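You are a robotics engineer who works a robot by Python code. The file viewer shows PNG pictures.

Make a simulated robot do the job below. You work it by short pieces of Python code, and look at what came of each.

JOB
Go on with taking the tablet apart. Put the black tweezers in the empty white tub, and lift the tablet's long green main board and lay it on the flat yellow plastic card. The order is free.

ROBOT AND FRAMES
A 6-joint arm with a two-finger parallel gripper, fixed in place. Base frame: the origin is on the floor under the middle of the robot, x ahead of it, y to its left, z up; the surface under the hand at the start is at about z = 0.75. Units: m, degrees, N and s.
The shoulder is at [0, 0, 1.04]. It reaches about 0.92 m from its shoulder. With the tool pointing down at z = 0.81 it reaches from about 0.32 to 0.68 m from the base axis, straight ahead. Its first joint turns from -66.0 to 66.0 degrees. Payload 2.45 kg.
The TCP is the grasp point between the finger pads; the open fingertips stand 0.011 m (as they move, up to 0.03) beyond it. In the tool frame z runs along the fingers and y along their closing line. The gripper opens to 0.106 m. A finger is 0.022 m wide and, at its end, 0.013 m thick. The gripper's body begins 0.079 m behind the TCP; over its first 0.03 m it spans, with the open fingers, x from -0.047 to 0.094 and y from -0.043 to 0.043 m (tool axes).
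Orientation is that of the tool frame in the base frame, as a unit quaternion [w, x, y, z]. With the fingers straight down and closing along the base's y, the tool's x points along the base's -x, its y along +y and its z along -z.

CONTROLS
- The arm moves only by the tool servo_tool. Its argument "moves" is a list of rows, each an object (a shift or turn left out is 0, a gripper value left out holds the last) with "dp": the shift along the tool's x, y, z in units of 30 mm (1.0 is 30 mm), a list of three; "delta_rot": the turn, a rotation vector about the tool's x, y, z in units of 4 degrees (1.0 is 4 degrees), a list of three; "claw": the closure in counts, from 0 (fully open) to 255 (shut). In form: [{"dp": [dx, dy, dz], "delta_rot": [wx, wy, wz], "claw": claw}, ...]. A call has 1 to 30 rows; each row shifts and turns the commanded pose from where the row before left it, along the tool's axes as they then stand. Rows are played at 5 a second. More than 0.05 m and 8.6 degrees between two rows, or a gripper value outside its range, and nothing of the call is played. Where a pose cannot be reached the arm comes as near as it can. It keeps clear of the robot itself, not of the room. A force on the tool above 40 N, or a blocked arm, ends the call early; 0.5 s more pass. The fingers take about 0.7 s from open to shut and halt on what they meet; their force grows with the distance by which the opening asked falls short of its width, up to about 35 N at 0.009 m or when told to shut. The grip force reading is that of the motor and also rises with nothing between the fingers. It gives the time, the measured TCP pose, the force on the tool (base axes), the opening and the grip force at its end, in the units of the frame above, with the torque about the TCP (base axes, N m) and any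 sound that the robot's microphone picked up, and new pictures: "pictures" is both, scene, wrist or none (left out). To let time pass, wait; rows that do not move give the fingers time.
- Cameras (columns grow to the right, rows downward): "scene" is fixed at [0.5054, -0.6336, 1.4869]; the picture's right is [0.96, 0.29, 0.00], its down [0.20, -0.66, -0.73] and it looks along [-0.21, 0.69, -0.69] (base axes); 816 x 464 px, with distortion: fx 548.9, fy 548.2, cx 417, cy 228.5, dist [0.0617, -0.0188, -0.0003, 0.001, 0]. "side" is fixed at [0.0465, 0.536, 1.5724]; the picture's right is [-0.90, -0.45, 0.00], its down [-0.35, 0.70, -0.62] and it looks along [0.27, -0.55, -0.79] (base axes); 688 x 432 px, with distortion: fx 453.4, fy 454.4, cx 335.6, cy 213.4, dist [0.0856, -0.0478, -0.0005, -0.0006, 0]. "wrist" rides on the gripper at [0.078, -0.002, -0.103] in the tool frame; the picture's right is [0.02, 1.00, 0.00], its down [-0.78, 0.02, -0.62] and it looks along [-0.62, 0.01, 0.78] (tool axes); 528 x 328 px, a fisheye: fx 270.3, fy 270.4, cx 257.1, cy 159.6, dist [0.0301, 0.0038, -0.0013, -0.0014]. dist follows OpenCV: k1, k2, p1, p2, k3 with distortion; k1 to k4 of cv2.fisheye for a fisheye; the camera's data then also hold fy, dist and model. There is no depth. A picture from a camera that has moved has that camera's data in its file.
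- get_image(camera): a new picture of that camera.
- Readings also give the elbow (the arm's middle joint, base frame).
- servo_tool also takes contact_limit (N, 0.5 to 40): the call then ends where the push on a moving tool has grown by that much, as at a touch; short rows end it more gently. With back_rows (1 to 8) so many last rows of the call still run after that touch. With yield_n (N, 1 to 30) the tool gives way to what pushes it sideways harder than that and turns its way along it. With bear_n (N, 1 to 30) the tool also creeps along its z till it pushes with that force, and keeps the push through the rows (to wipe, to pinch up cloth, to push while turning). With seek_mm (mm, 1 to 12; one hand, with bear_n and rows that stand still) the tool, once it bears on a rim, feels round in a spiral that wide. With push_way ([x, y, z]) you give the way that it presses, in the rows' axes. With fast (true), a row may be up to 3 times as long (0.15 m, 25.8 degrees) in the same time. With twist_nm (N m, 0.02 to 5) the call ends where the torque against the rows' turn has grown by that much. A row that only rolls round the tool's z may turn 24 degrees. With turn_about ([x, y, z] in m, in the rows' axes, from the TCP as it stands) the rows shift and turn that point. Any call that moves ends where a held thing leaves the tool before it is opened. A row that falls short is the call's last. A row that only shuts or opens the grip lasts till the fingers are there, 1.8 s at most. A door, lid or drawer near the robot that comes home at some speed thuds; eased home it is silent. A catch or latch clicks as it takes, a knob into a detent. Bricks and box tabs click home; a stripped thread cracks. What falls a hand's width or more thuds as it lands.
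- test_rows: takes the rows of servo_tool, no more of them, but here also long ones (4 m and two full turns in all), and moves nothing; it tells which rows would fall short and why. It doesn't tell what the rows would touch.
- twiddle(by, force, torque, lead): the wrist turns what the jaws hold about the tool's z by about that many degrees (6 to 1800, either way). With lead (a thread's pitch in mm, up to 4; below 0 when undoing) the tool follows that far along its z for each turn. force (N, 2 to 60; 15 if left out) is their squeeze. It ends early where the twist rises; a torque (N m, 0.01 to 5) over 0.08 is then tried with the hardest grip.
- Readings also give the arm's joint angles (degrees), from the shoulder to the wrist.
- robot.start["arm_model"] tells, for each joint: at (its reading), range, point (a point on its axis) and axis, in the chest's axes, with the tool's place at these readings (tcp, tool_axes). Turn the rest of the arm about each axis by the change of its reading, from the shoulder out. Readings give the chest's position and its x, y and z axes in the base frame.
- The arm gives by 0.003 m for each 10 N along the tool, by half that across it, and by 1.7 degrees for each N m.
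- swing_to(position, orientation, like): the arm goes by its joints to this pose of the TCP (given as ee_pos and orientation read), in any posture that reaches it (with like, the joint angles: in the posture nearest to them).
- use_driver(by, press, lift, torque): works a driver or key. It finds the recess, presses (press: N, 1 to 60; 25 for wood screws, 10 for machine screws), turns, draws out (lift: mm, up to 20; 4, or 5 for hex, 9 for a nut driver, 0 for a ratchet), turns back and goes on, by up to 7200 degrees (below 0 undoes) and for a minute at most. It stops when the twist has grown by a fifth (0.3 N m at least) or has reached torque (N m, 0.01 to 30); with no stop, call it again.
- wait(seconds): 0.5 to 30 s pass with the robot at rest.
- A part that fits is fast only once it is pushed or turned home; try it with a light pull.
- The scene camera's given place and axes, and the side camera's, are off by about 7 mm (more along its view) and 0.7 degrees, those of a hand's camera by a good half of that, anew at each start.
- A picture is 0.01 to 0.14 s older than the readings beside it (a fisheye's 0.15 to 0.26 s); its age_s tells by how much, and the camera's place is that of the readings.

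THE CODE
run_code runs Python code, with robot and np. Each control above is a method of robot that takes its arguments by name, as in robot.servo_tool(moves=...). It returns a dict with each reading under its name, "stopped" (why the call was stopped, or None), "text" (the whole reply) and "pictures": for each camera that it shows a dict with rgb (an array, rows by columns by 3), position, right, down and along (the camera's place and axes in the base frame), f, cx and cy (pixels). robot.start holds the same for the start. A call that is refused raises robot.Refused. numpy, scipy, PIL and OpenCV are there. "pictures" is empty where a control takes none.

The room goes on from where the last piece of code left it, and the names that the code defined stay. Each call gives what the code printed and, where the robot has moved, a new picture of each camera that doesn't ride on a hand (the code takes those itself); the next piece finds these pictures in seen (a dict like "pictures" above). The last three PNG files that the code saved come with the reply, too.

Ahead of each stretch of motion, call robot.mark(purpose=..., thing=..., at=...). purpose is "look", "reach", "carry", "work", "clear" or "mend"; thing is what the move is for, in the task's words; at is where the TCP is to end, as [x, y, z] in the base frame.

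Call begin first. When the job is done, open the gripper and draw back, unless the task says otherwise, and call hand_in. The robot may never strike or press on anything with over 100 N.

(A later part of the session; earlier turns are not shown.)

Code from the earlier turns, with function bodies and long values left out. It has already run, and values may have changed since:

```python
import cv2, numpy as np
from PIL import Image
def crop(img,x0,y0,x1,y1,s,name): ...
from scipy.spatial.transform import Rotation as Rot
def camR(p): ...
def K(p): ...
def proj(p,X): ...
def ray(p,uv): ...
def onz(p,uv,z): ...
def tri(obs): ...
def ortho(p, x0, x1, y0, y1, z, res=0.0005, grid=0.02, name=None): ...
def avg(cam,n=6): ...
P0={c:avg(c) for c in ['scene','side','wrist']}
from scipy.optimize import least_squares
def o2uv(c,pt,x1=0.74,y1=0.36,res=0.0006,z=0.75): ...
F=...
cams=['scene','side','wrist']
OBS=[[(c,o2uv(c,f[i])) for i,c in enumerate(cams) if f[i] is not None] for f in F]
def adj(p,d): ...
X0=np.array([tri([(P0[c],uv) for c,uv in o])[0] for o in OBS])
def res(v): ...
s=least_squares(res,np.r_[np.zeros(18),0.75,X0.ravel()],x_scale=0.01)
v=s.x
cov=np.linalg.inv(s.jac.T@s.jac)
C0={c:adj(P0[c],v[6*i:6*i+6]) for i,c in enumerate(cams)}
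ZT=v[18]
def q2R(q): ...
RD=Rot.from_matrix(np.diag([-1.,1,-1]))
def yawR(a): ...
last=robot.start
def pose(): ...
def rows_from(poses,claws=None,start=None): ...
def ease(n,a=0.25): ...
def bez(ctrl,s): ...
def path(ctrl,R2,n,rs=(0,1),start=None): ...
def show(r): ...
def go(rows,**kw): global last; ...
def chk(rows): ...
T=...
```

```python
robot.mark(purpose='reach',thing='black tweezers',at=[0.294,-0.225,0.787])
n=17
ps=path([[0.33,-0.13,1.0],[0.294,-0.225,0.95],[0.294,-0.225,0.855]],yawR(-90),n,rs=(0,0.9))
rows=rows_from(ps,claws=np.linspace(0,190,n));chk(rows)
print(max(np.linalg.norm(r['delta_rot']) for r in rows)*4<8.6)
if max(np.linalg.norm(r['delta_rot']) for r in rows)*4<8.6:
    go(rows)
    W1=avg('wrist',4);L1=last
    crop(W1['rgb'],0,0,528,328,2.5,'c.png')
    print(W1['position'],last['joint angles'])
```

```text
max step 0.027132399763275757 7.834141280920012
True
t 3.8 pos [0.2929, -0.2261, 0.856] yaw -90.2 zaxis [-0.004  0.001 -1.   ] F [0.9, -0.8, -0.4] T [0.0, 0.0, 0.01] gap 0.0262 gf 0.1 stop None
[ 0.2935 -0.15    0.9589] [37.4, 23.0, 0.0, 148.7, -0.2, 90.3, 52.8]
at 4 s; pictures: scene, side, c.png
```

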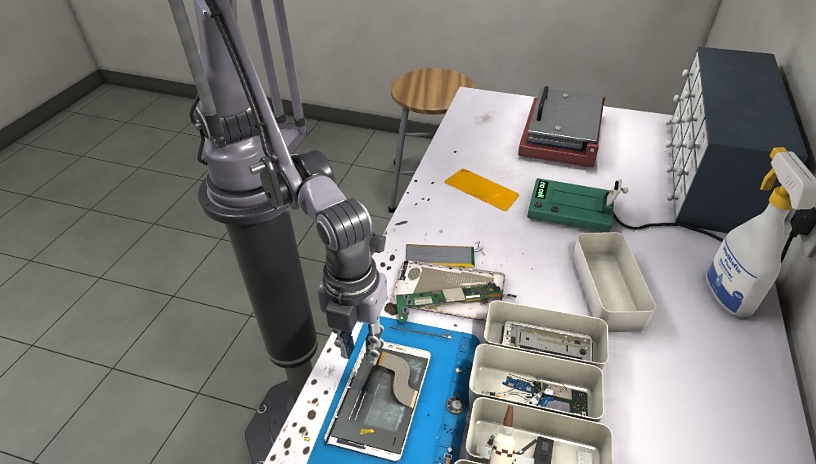

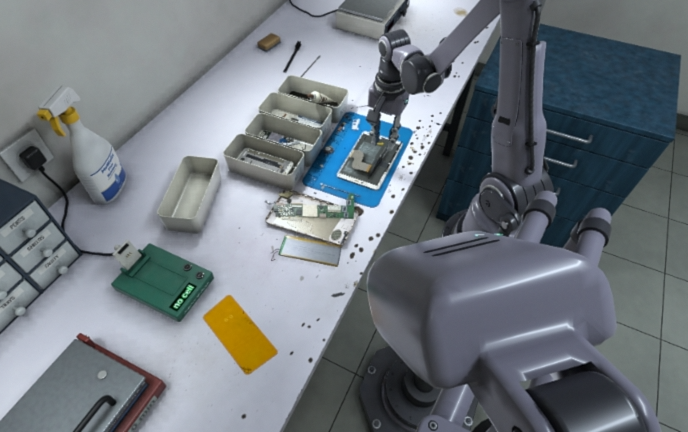

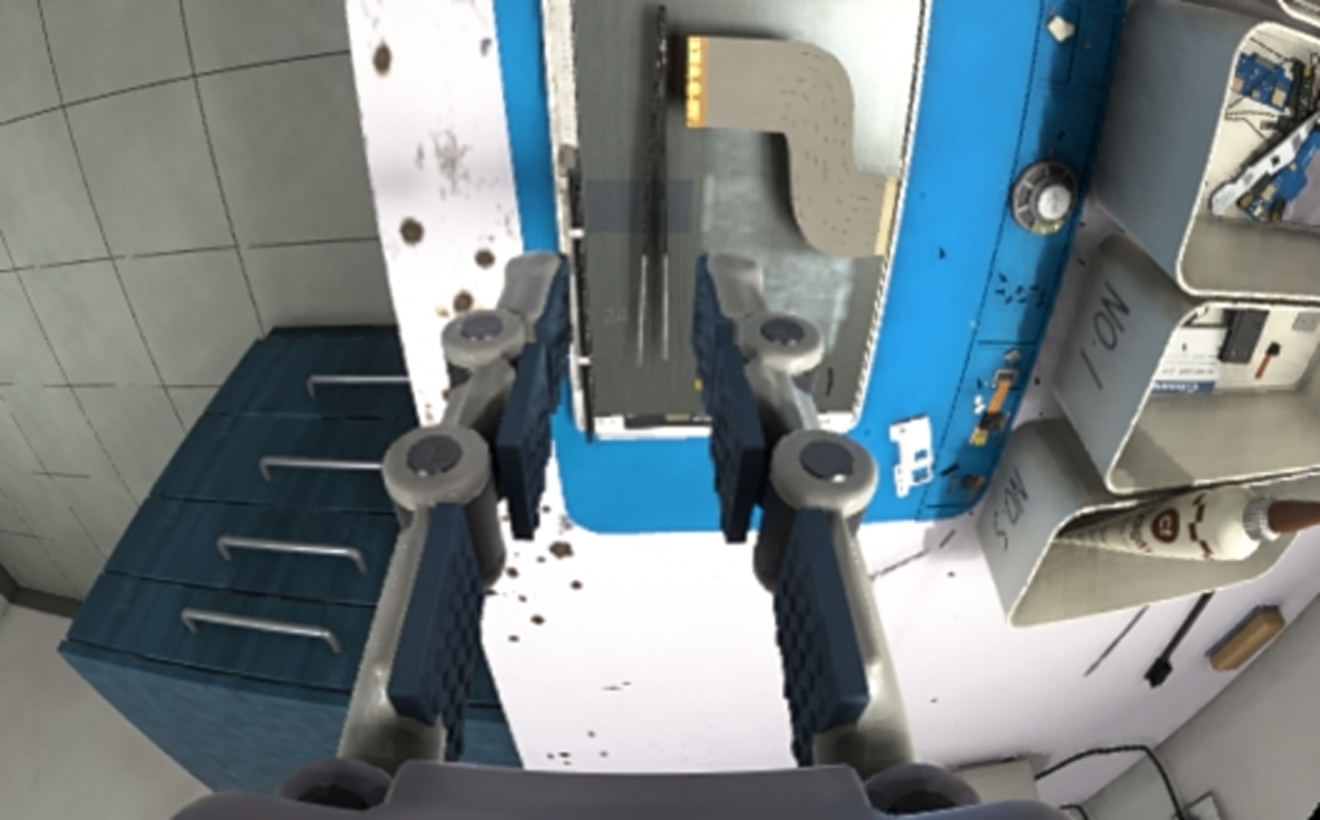

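```python
ortho(W1,0.20,0.47,-0.42,-0.12,0.762,res=0.00028,grid=0.02,name='a.png')
ortho(P0['scene'],0.21,0.48,-0.42,-0.12,0.762,res=0.00028,grid=0.02,name='b.png')
crop(W1['rgb'],170,0,350,220,6,'c.png')
```

```text
at 4 s; pictures: a.png, b.png, c.png
```

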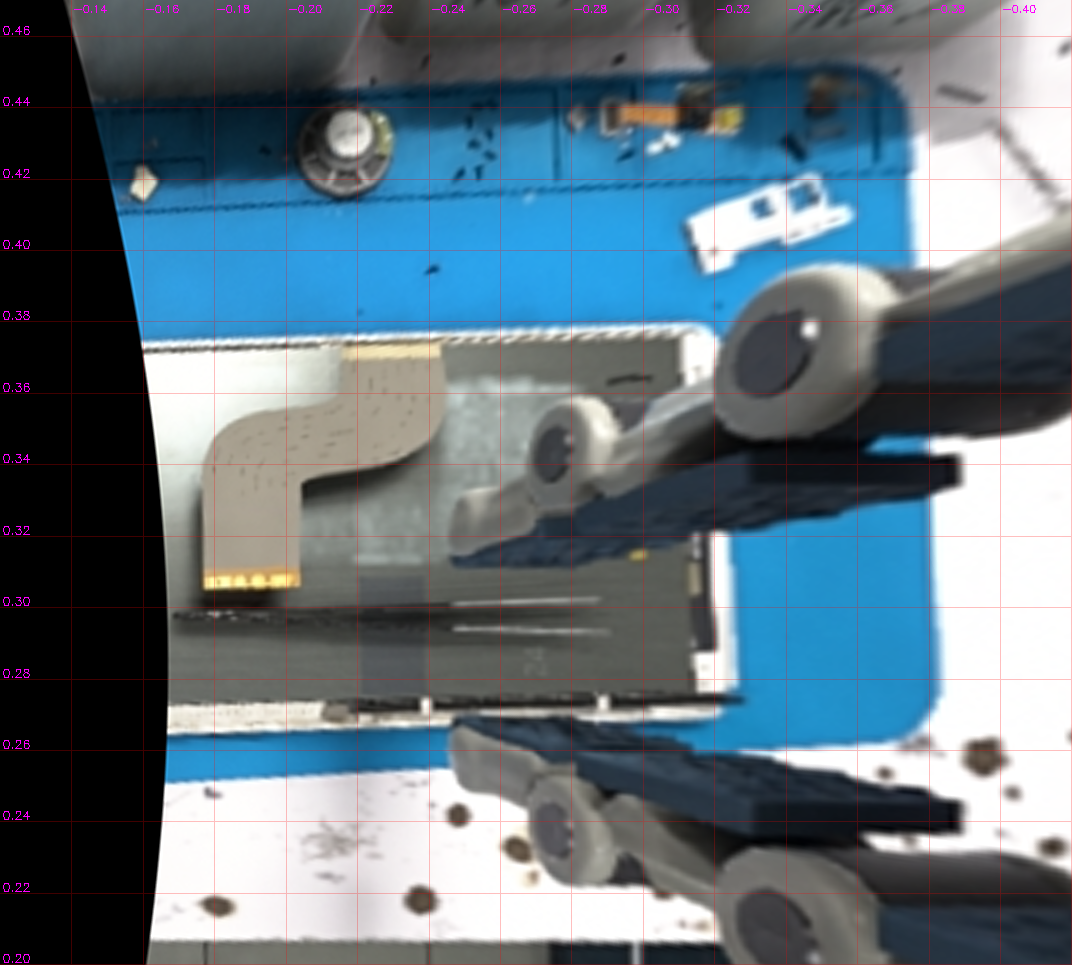

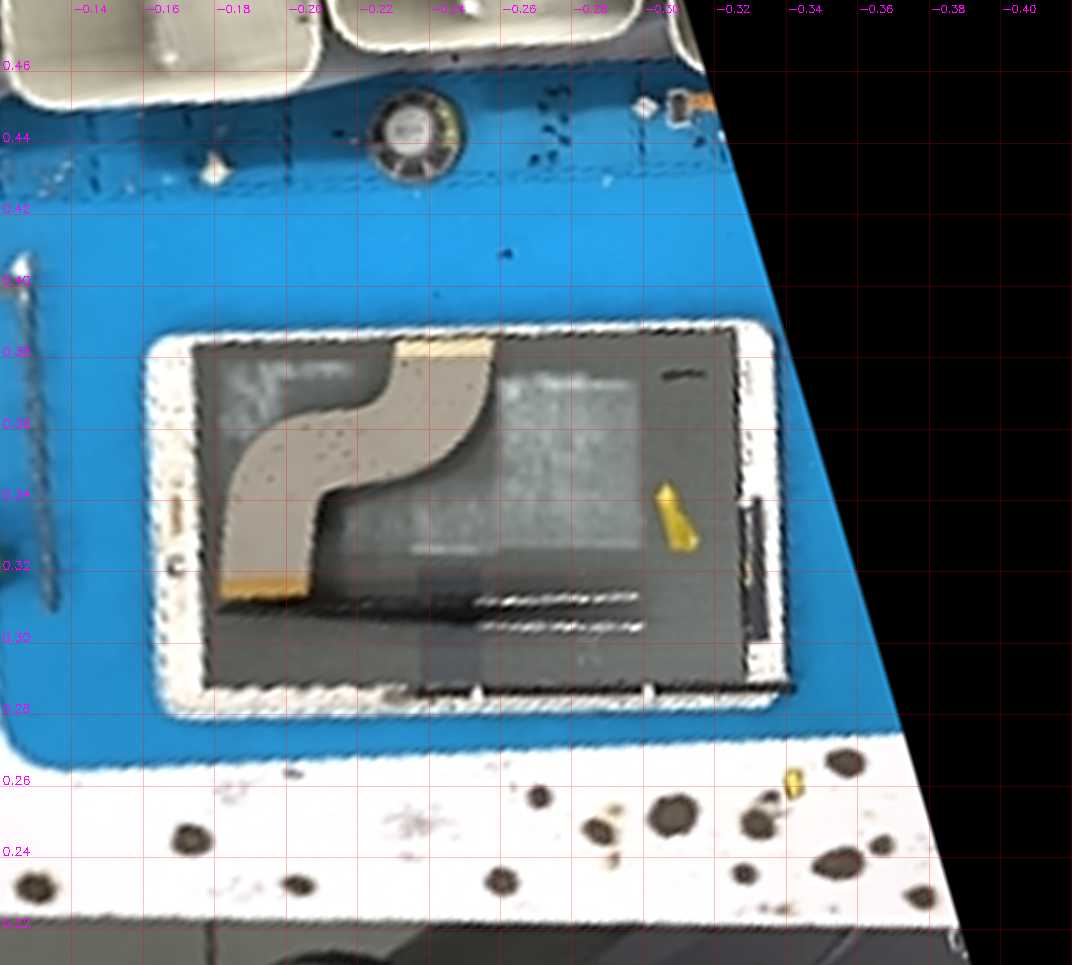

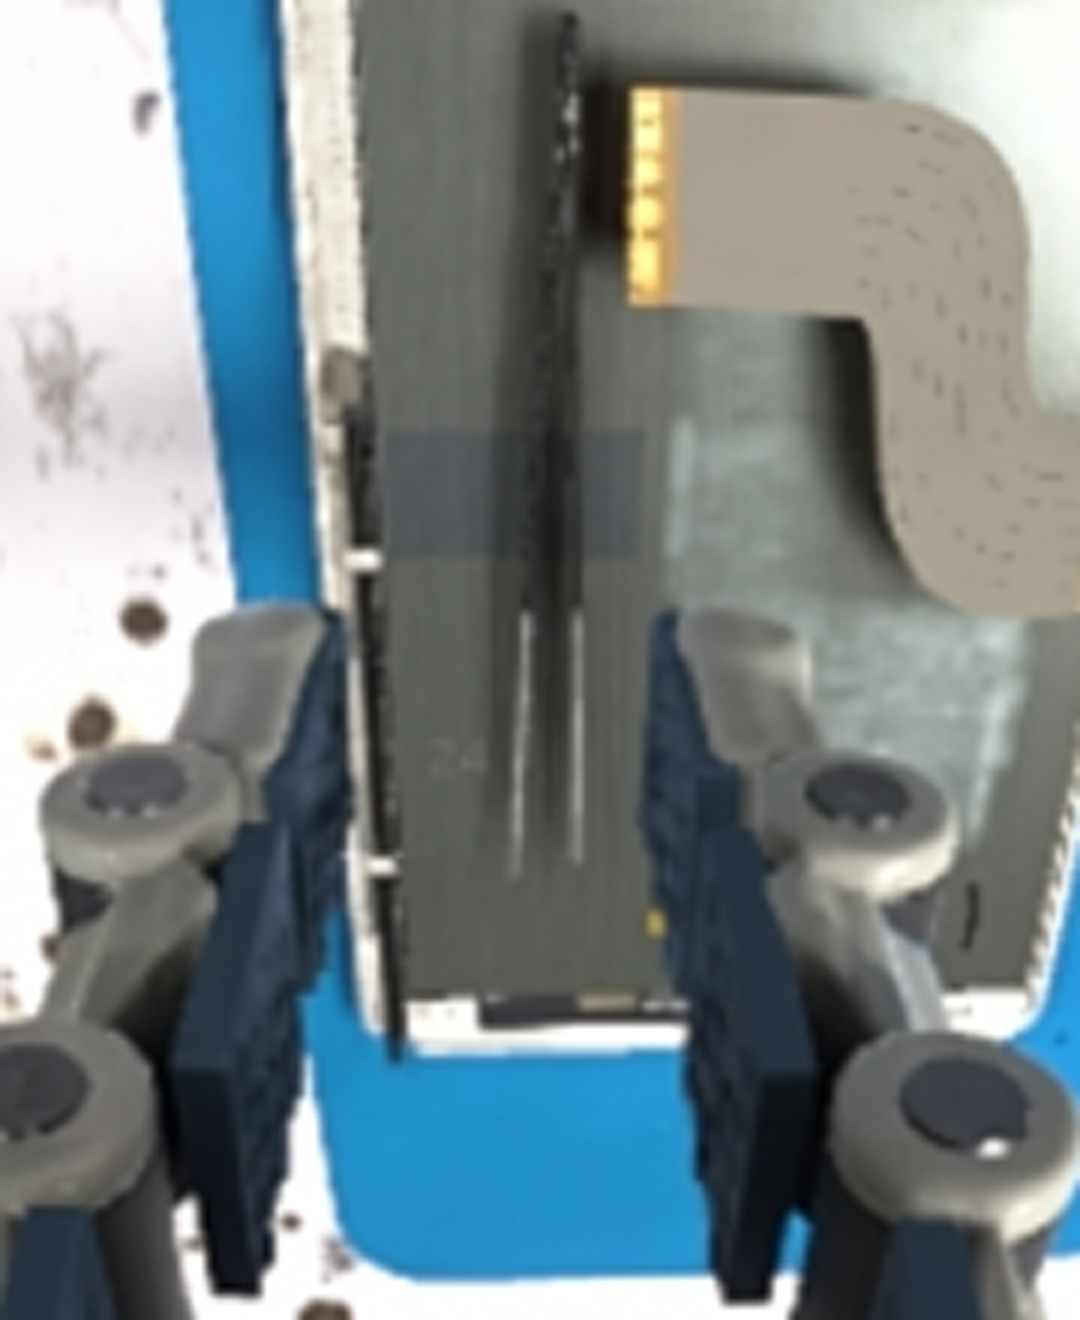

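```python
VIEWS={'scene':P0['scene'],'side':P0['side'],'wrist':P0['wrist'],'W1':W1}
def adjw(p,d):
    q=dict(p);Rc=camR(p);q['position']=np.array(p['position'])+d[:3]@Rc
    q['right'],q['down'],q['along']=Rot.from_rotvec(d[3:6]).as_matrix()@Rc;return q
def ou(p,pt,x1,y1,res,z): return proj(p,[x1-pt[1]*res,y1-pt[0]*res,z])[0]
w1=lambda pt:('W1',ou(W1,pt,0.47,-0.12,0.00028,0.762))
sc=lambda pt:('scene',ou(P0['scene'],pt,0.48,-0.12,0.00028,0.762))
PTS=[dict(o=list(o),h=f[3],n='f%d'%i) for i,(o,f) in enumerate(zip(OBS,F))]
PTS[6]['o'].append(w1((432,270)));PTS[6]['h']=None
PTS[19]['o'].append(w1((144,182)));PTS[22]['o'].append(w1((252,579)));PTS[23]['o'].append(w1((391,351)))
for a,b,h,nm in [((218,906),(298,885),0,'s1'),((421,900),(501,881),0,'s2'),((458,815),(539,797),0,'s3'),((517,849),(598,831),0,'s4'),((212,793),(293,773),0,'s5'),
  ((426,705),(478,694),None,'clip1'),((603,702),(649,690),None,'clip2'),((629,380),(684,375),None,'mark'),((599,599),(638,596),None,'tipA'),((611,632),(644,627),None,'tipB'),
  ((454,604),(476,602),None,'sA'),((454,629),(478,626),None,'sB'),((529,198),(606,181),None,'dot'),((619,59),None,0,None),((744,699),(796,689),None,'railend'),((203,588),(221,597),None,'flex1'),((299,586),(308,596),None,'flex2'),((360,312),(437,294),None,'dot2'),((577,118),(645,106),None,'d3')]:
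    if b is None: continue
    PTS.append(dict(o=[w1(a),sc(b)],h=h,n=nm))
w0=lambda pt:('wrist',ou(C0['wrist'],pt,0.50,0.08,0.00033,ZT+0.008))
for P_ in PTS:
    if P_['n']=='mark':P_['o'].append(w0((1129,427)))
    if P_['n']=='dot':P_['o'].append(w0((1046,269)))
PTS.append(dict(o=[w1((762,207)),w0((1243,281))],h=None,n='sim1'));PTS.append(dict(o=[w1((806,195)),w0((1281,265))],h=None,n='sim2'))
PTS.append(dict(o=[w1((619,59)),w0((1121,150))],h=0,n='tb1'));PTS.append(dict(o=[w1((425,62)),w0((958,152))],h=0,n='tb2'))
c6=lambda x,y:np.array([170+(x+.5)/6-.5,(y+.5)/6-.5]);c25=lambda x,y:np.array([(x+.5)/2.5-.5,(y+.5)/2.5-.5])
L0=robot.start
FING=[('W1',L1,c6(342,615),c6(657,615),0.0262,None),('W1',L1,c6(137,783),c6(857,793),None,None),('W1',L1,c25(433,456),c25(827,461),None,None),
('wrist',L0,c25(357,303),c25(908,310),0.106,0.011),('wrist',L0,c25(232,393),c25(1030,404),None,None),('wrist',L0,c25(135,542),c25(1123,553),None,None)]
def BA(verbose=True):
    global CV,DW,ZT,XP,DS
    X0=np.array([tri([(VIEWS[c],uv) for c,uv in p['o']])[0] for p in PTS]);nP=len(PTS)
    def cv(v):
        return {k:(adj(p,v[0:6]) if k.startswith('scene') else adj(p,v[6:12]) if k.startswith('side') else adjw(p,v[12:18])) for k,p in VIEWS.items()}
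    def res(v):
        C=cv(v);zt=v[18];X=v[19:19+3*nP].reshape(-1,3);G=v[19+3*nP:].reshape(-1,3);r=[]
        for i in range(3):
            s=0.55 if i==2 else 1
            r+=list(v[6*i:6*i+3]/(0.005*s))+list(v[6*i+3:6*i+6]/(np.radians(0.6)*s))
        for k in VIEWS:
            idx=[(i,uv) for i,p in enumerate(PTS) for c,uv in p['o'] if c==k]
            if idx: r+=list(((proj(C[k],X[[i for i,_ in idx]])-np.array([uv for _,uv in idx]))/0.6).ravel())
        for p,x in zip(PTS,X):
            if p['h'] is not None: r.append((x[2]-zt-p['h'])/0.0004)
        for (k,L,a,b,gap,z),g in zip(FING,G):
            R=q2R(L['orientation']);t=np.array(L['ee_pos'])
            r+=list(((proj(C[k],t+R.apply([g*[1,-1,1],g]))-[a,b])/0.7).ravel())
            r.append((g[0]-0.011)/(0.001 if gap else 0.003))
            if gap: r.append((g[1]-gap/2)/0.0007)
            if z: r.append((g[2]-z)/0.0015)
        return np.array(r)
    s=least_squares(res,np.r_[np.zeros(18),0.757,X0.ravel(),np.tile([0.011,0.03,0.0],len(FING))],x_scale=0.01,loss='soft_l1',f_scale=1.5,max_nfev=40)
    v=s.x;CV=cv(v);DW=v[12:18];DS=v[:12];ZT=v[18];XP={p['n']:x for p,x in zip(PTS,v[19:19+3*nP].reshape(-1,3))}
    cov=np.linalg.inv(s.jac.T@s.jac);sd=np.sqrt(np.diag(cov))
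    print('cost',s.cost,len(s.fun),'ZT',ZT,sd[18]);print(v[:18].reshape(3,6).round(4));print(sd[12:18].round(4))
    if verbose:
        for i,p in enumerate(PTS):
            if p['h'] is None: print(p['n'],XP[p['n']].round(4),sd[19+3*i:22+3*i].round(4))
    print(v[19+3*nP:].reshape(-1,3).round(4))
BA()
```

```text
cost 96.76463752246717 303 ZT 0.7555175313485297 0.002528305066120873
[[ 0.0038  0.0025  0.0023  0.0146  0.008   0.0152]
 [-0.0023 -0.0039 -0.002  -0.0081  0.01    0.006 ]
 [-0.0002 -0.0006  0.0013  0.0061 -0.0144  0.0018]]
[0.0004 0.0012 0.0017 0.0033 0.0028 0.0017]
f6 [ 0.3954 -0.2375  0.7683] [0.0011 0.0014 0.0028]
f18 [ 0.3258 -0.2956  0.7629] [0.0008 0.0015 0.0027]
f19 [ 0.4225 -0.1605  0.7595] [0.0009 0.001  0.0026]
f20 [0.5137 0.2337 0.7881] [0.0019 0.0016 0.0028]
f21 [0.4811 0.2372 0.7873] [0.0017 0.0014 0.0028]
f22 [ 0.3085 -0.1881  0.7791] [0.0004 0.001  0.0026]
f23 [ 0.373  -0.2291  0.7646] [0.0007 0.0012 0.0026]
f24 [ 0.378  -0.0206  0.7647] [0.001  0.0011 0.0028]
clip1 [ 0.2755 -0.2398  0.7636] [0.0005 0.0012 0.0027]
clip2 [ 0.277  -0.2886  0.7638] [0.0006 0.0014 0.0026]
mark [ 0.3668 -0.2967  0.7622] [0.0007 0.0015 0.0026]
tipA [ 0.3051 -0.2861  0.7659] [0.0006 0.0014 0.0026]
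tipB [ 0.2962 -0.2885  0.767 ] [0.0006 0.0014 0.0026]
sA [ 0.3032 -0.2433  0.7716] [0.0005 0.0012 0.0026]
sB [ 0.2966 -0.2436  0.771 ] [0.0005 0.0012 0.0026]
dot [ 0.4207 -0.2715  0.7575] [0.0009 0.0014 0.0026]
railend [ 0.2779 -0.3296  0.7619] [0.0007 0.0015 0.0026]
flex1 [ 0.3061 -0.1757  0.7788] [0.0004 0.0009 0.0028]
flex2 [ 0.3068 -0.2001  0.7789] [0.0004 0.001  0.0027]
dot2 [ 0.3874 -0.2231  0.757 ] [0.0008 0.0012 0.0027]
d3 [ 0.4424 -0.2836  0.7598] [0.001  0.0015 0.0026]
sim1 [ 0.4155 -0.3331  0.7633] [0.0031 0.0052 0.0059]
sim2 [ 0.4234 -0.3522  0.7566] [0.0032 0.0057 0.0061]
[[ 0.0113  0.0137  0.0273]
 [ 0.0112  0.0269 -0.0007]
 [ 0.0113  0.0278 -0.0345]
 [ 0.0109  0.0533  0.0109]
 [ 0.0031  0.0791 -0.0089]
 [ 0.0003  0.083  -0.0449]]
at 4 s; pictures: none, as the robot has not moved
```

```python
n=5
ps=path([[0.300,-0.223,0.835],[0.300,-0.223,0.808]],yawR(-89.5),n)
rows=rows_from(ps,claws=np.linspace(194,205,n));chk(rows)
go(rows)
W2=avg('wrist',4);L2=last
W2c=adjw(W2,DW)
crop(W2['rgb'],170,0,350,200,6,'c.png')
ortho(W2c,0.22,0.45,-0.38,-0.15,0.762,res=0.00022,grid=0.01,name='a.png')
```

```text
max step 0.012858545002548719 0.18682848993045084
t 5.5 pos [0.3003, -0.2206, 0.8057] yaw -89.2 zaxis [ 0.003  0.003 -1.   ] F [0.1, -0.6, -0.1] T [-0.03, -0.01, 0.0] gap 0.0202 gf 0.0 stop None
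at 5 s; pictures: scene, side, c.png, a.png
```

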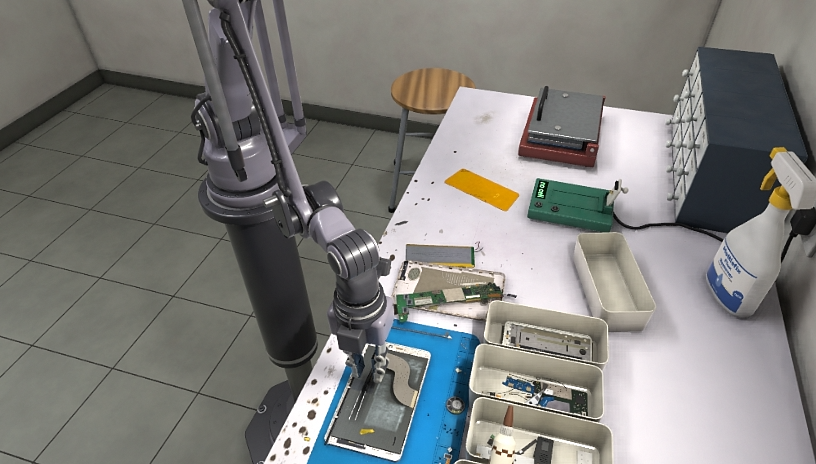

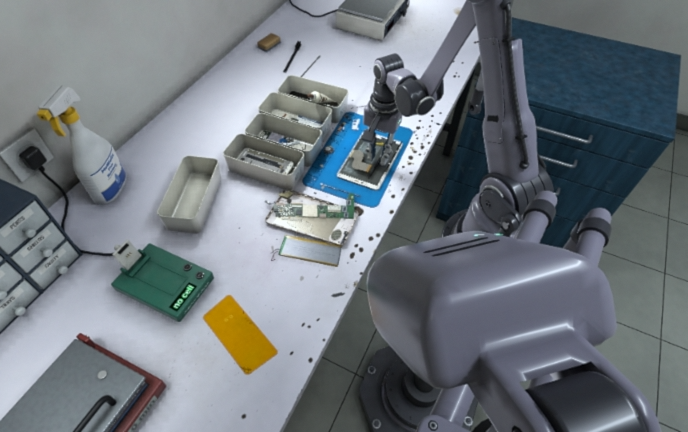

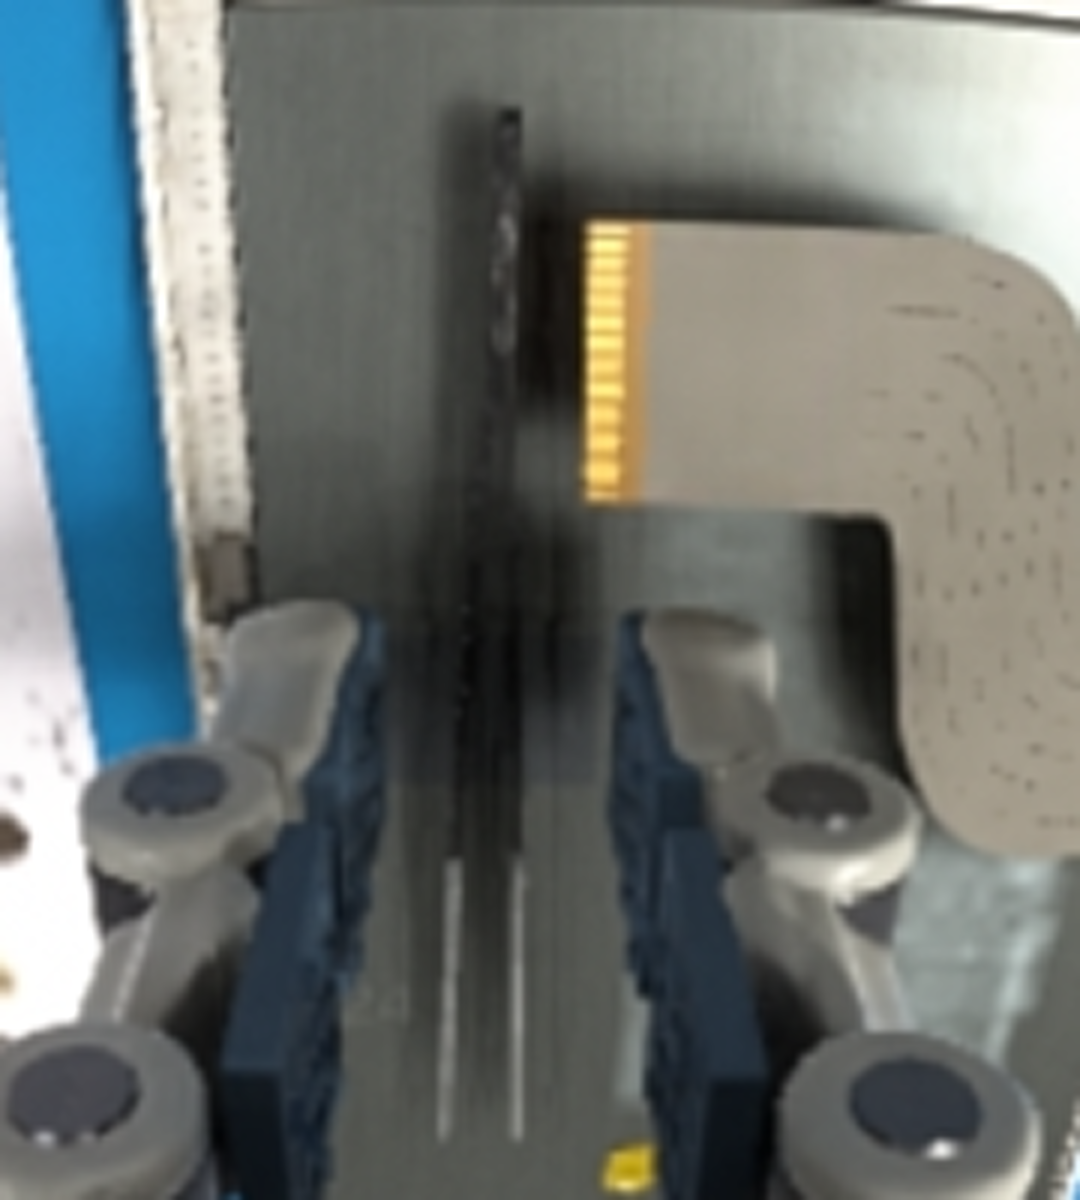

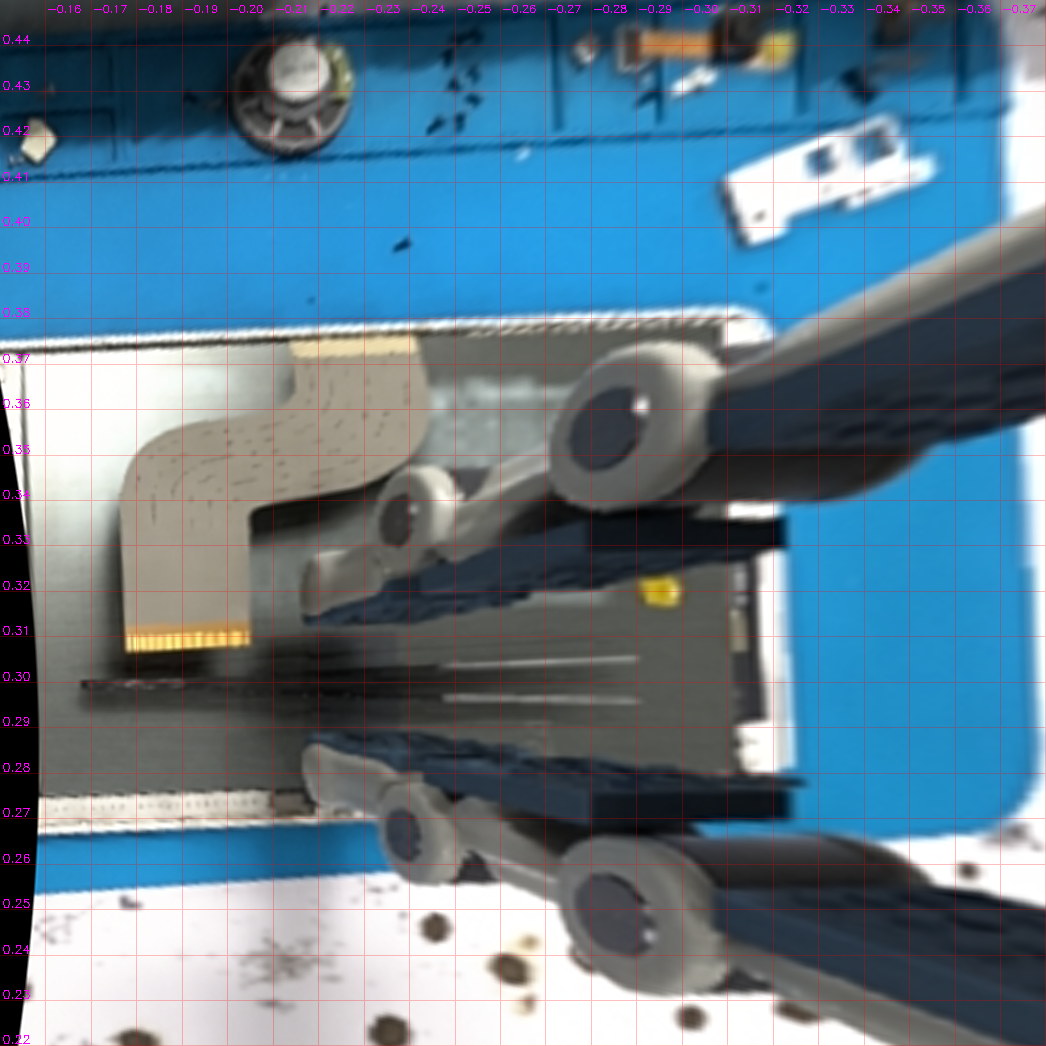

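```python
VIEWS['W2']=W2
w2=lambda pt:('W2',ou(W2c,pt,0.45,-0.15,0.00022,0.762))
PN={p['n']:p for p in PTS}
for nm,pt in [('f6',(402,245)),('f19',(38,140)),('f23',(355,346)),('s2',(389,1032)),('s3',(435,927)),('s4',(511,969)),('s5',(130,903)),('tipA',(637,659)),('tipB',(639,701)),('sA',(441,666)),('sB',(444,697)),('dot',(523,153)),('flex1',(126,651)),('flex2',(250,645)),('dot2',(311,300)),('d3',(585,50)),('sim1',(821,159)),('sim2',(877,145))]:
    PN[nm]['o'].append(w2(pt))
PN['f6']['o']=[o for o in PN['f6']['o'] if o[0]!='side']
PTS.append(dict(o=[w2((690,1017)),sc((744,874))],h=0,n='s6'))
FING.append(('W2',L2,c6(381,617),c6(622,617),0.0202,None))
BA()
for p in PTS:
    e=[(c,np.round(proj(CV[c],XP[p['n']])[0]-uv,1).tolist()) for c,uv in p['o']]
    if max(np.abs(x[1]).max() for x in e)>1.2: print(p['n'],e)
```

```text
cost 129.98256743771725 348 ZT 0.7439177944089989 0.002646674217968309
[[ 0.0086 -0.0043  0.0081  0.0078  0.0083  0.017 ]
 [-0.0049  0.     -0.0005 -0.006   0.0121  0.0072]
 [-0.0001  0.0009  0.0085 -0.008  -0.0125  0.0036]]
[0.0003 0.0013 0.0021 0.0028 0.0027 0.0017]
f6 [ 0.3962 -0.2419  0.7563] [0.001  0.0013 0.0029]
f18 [ 0.3263 -0.3012  0.752 ] [0.0008 0.0012 0.0029]
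f19 [ 0.425  -0.163   0.7493] [0.0009 0.001  0.0027]
f20 [0.5167 0.2356 0.7768] [0.0018 0.0016 0.003 ]
f21 [0.4836 0.2388 0.7757] [0.0016 0.0014 0.003 ]
f22 [ 0.3087 -0.1922  0.7686] [0.0004 0.0008 0.0028]
f23 [ 0.3747 -0.2333  0.7536] [0.0006 0.0011 0.0027]
f24 [ 0.3792 -0.0219  0.7535] [0.001  0.0011 0.003 ]
clip1 [ 0.2748 -0.2447  0.753 ] [0.0005 0.001  0.0029]
clip2 [ 0.2764 -0.2943  0.7532] [0.0006 0.0011 0.0028]
mark [ 0.3679 -0.3023  0.7514] [0.0007 0.0012 0.0028]
tipA [ 0.3049 -0.2919  0.7564] [0.0005 0.0012 0.0027]
tipB [ 0.2958 -0.294   0.7559] [0.0005 0.0012 0.0027]
sA [ 0.3032 -0.248   0.7603] [0.0004 0.0011 0.0027]
sB [ 0.2965 -0.2485  0.7602] [0.0004 0.001  0.0027]
dot [ 0.4232 -0.2763  0.7463] [0.0008 0.0012 0.0027]
railend [ 0.2773 -0.3358  0.7509] [0.0007 0.0013 0.0028]
flex1 [ 0.3061 -0.1792  0.7678] [0.0003 0.0008 0.0029]
flex2 [ 0.3071 -0.2042  0.7681] [0.0003 0.0009 0.0028]
dot2 [ 0.3895 -0.2272  0.746 ] [0.0007 0.0011 0.0027]
d3 [ 0.4451 -0.2886  0.7485] [0.0009 0.0013 0.0027]
sim1 [ 0.4197 -0.3423  0.7482] [0.0021 0.0034 0.004 ]
sim2 [ 0.4254 -0.3586  0.7449] [0.0019 0.0033 0.0038]
[[ 0.011   0.0131  0.0256]
 [ 0.0111  0.0252 -0.0015]
 [ 0.0111  0.0258 -0.0336]
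 [ 0.0103  0.053   0.0109]
 [ 0.0013  0.0764 -0.0063]
 [-0.0004  0.0786 -0.0423]
 [ 0.011   0.01    0.0253]]
f6 [('scene', [-4.4, 1.0]), ('wrist', [-0.3, -1.1]), ('W1', [0.3, -2.3]), ('W2', [0.7, 0.5])]
at 5 s; pictures: none, as the robot has not moved
```

```python
p,R=pose()
def vrow(d,R=None,claw=None):
    R=R or pose()[1];r={'dp':[float(x) for x in R.inv().apply(d)/0.03]}
    if claw is not None:r['claw']=int(claw)
    return r
rows=[vrow([0,-0.001,-0.004]),vrow([0,-0.001,-0.004]),vrow([0,-0.0005,-0.0025])]+[vrow([0,0,-0.0012])]*19+[vrow([0,0,0.0015])]
r=go(rows,contact_limit=2.0,back_rows=1);print(r['text'])
W3=avg('wrist',4);L3=last
crop(W3['rgb'],170,0,350,200,6,'c.png')
```

```text
t 9.1 pos [0.3006, -0.2247, 0.7875] yaw -89.2 zaxis [ 0.003  0.003 -1.   ] F [0.3, 0.6, 0.5] T [-0.01, 0.04, -0.02] gap 0.0205 gf 0.1 stop None
time: 9.1
ee_pos: [0.3006, -0.2247, 0.7875]
orientation: [0.0, 0.702, 0.712, 0.002]
wrist_force: [0.3, 0.6, 0.5]
ft_torque: [-0.01, 0.04, -0.02]
finger_gap: 0.0205
gripper_force: 0.1
joint angles: [36.8, 37.1, 0.0, 162.4, 0.2, 89.9, 52.4]
elbow: [0.1499, -0.1104, 1.291]
joints allow a turn about the tool's z of: [120.0, -220.0]
a touch in row 12; it went on from row 23
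chest position: [0.0003, -0.0001, 1.0396]
chest axes: [[1.0, 0.0, 0.0], [0.0, 1.0, 0.0], [0.0, 0.0, 1.0]]
at 9 s; pictures: scene, side, c.png
```

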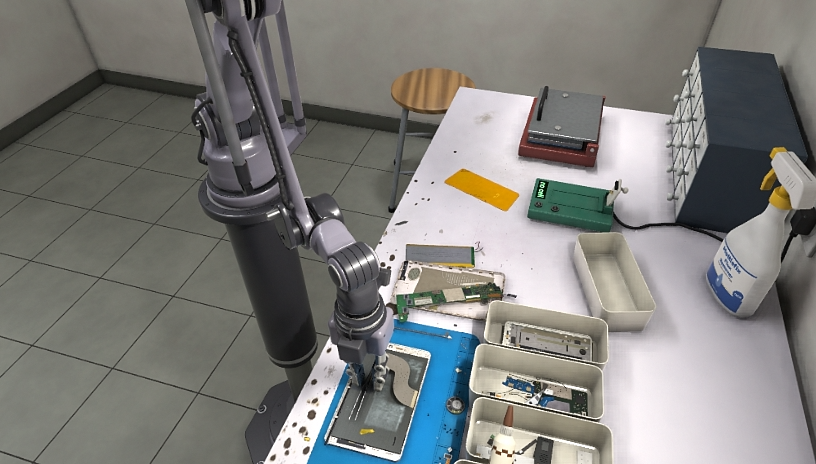

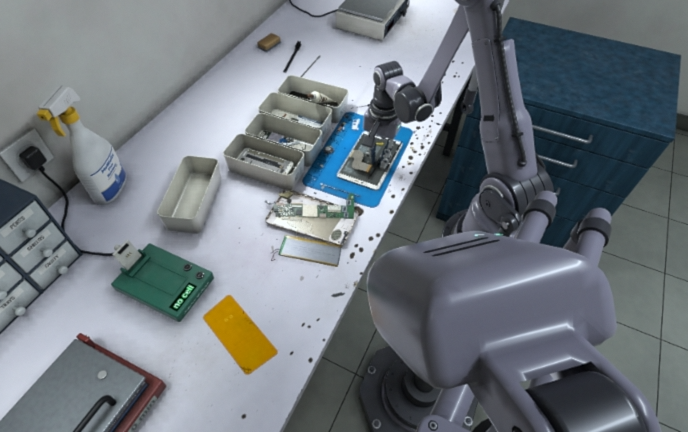

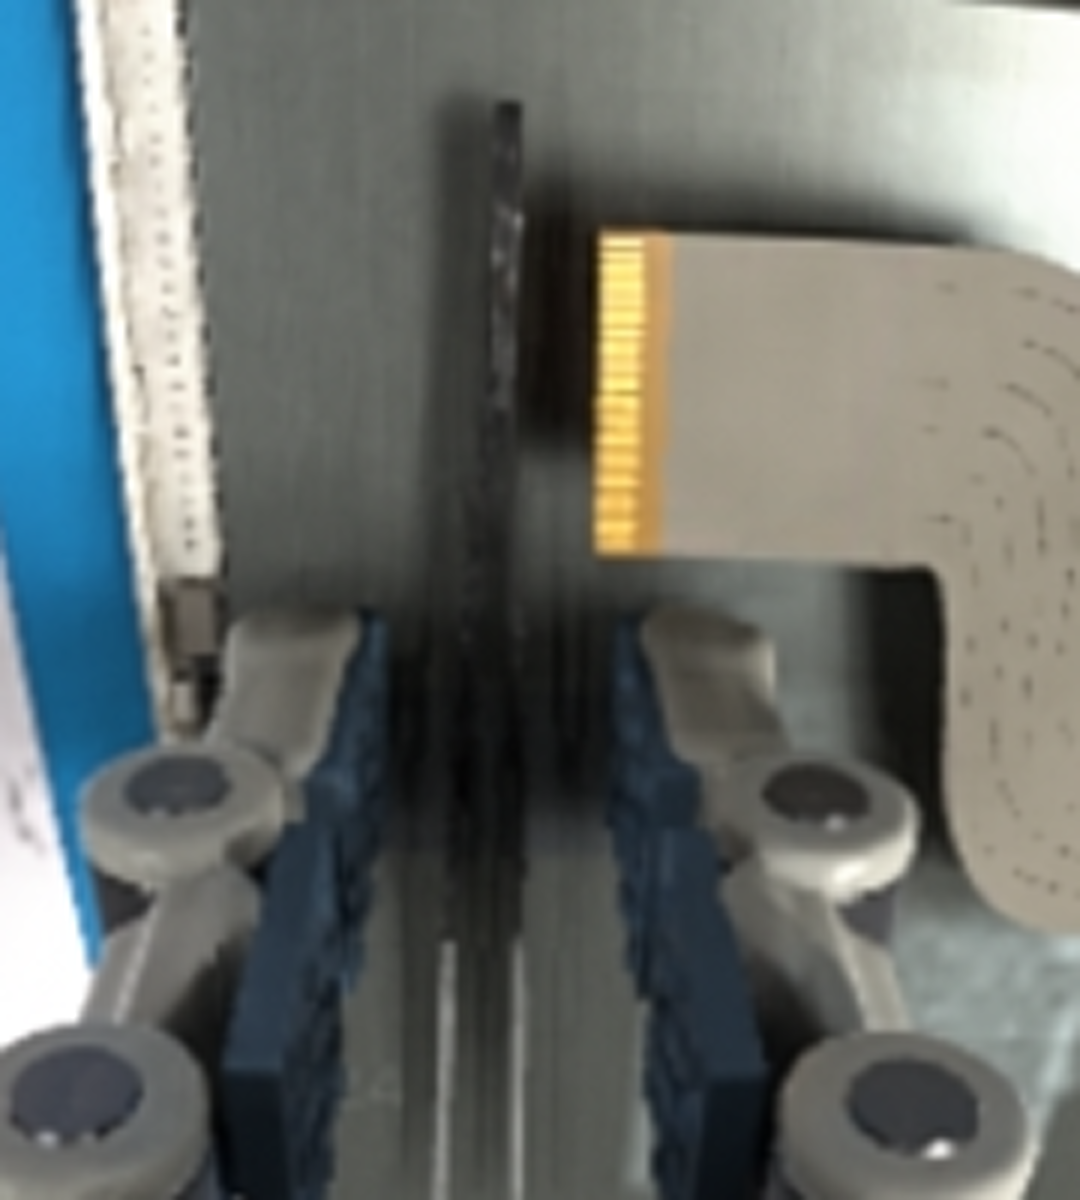

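```python
rows=[vrow([-0.0003,0,0.0004],claw=225),vrow([0,0,0],claw=245),{'claw':255},{'claw':255}]
r=go(rows)
W4=avg('wrist',4);L4=last
crop(W4['rgb'],170,0,350,220,6,'c.png')
```

```text
t 10.5 pos [0.3008, -0.2248, 0.7898] yaw -89.2 zaxis [ 0.003  0.003 -1.   ] F [-0.2, -0.3, 0.0] T [-0.01, -0.03, -0.03] gap 0.0035 gf 34.7 stop None
at 11 s; pictures: scene, side, c.png
```

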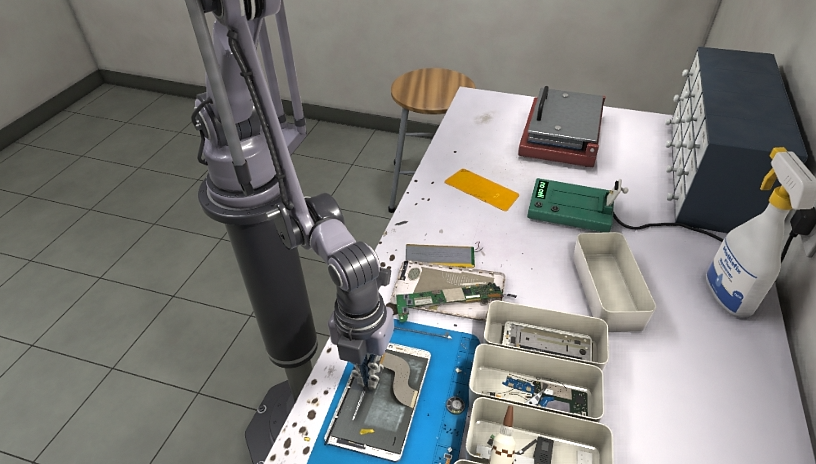

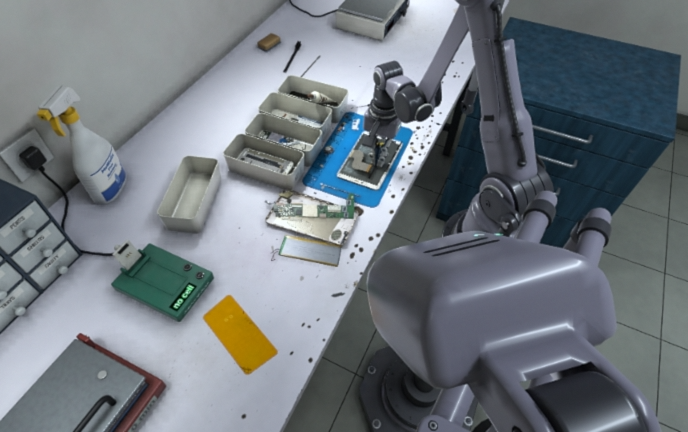

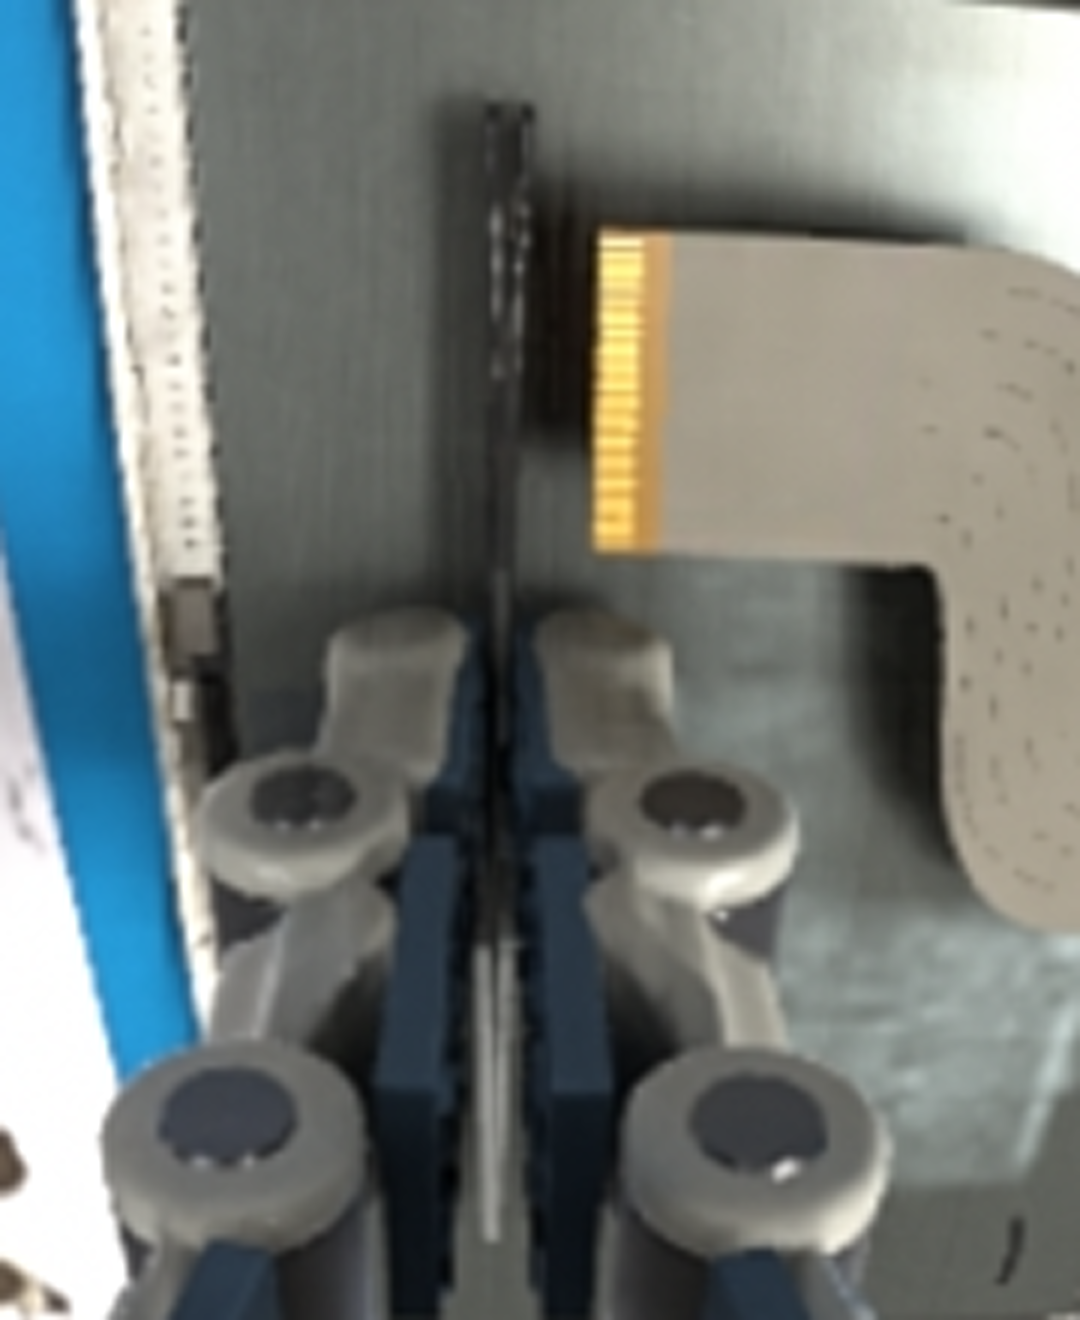

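```python
robot.mark(purpose='carry',thing='black tweezers',at=[0.623,0.075,0.785])
p,R=pose()
pre=[(p+[0,0,0.005],R),(p+[0,0,0.016],R),(p+[0,0,0.034],R)]
st=pre[-1]
n=17
s=np.cumsum(np.r_[0.6,0.8,np.ones(n-6),0.8,0.6,0.4,0.2]);s/=s[-1]
pts=bez([st[0],[0.302,-0.224,0.93],[0.45,-0.08,0.915],[0.623,0.075,0.94],[0.623,0.075,0.865]],s)
rv=(yawR(-70)*R.inv()).as_rotvec()
ps=pre+[(pts[i],Rot.from_rotvec(rv*np.clip((s[i]-0.1)/0.8,0,1))*R) for i in range(n)]
print(np.array([q[0] for q in ps]).round(3))
rows=rows_from(ps);chk(rows)
go(rows)
W5=avg('wrist',4);L5=last
crop(W5['rgb'],0,0,528,328,2.5,'c.png')
```

```text
[[ 0.301 -0.225  0.795]
 [ 0.301 -0.225  0.806]
 [ 0.301 -0.225  0.824]
 [ 0.303 -0.222  0.844]
 [ 0.314 -0.212  0.867]
 [ 0.335 -0.192  0.886]
 [ 0.359 -0.169  0.898]
 [ 0.384 -0.146  0.905]
 [ 0.409 -0.123  0.911]
 [ 0.434 -0.099  0.914]
 [ 0.459 -0.075  0.916]
 [ 0.484 -0.052  0.917]
 [ 0.51  -0.028  0.917]
 [ 0.535 -0.005  0.915]
 [ 0.561  0.019  0.912]
 [ 0.586  0.042  0.906]
 [ 0.605  0.059  0.896]
 [ 0.618  0.07   0.884]
 [ 0.622  0.074  0.872]
 [ 0.623  0.075  0.865]]
max step 0.034685971461638675 1.6658821610411956
t 14.9 pos [0.6235, 0.077, 0.8617] yaw -70.3 zaxis [ 0.  0. -1.] F [-0.7, 0.1, -0.4] T [-0.02, 0.03, 0.02] gap 0.0035 gf 34.8 stop None
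at 15 s; pictures: scene, side, c.png
```

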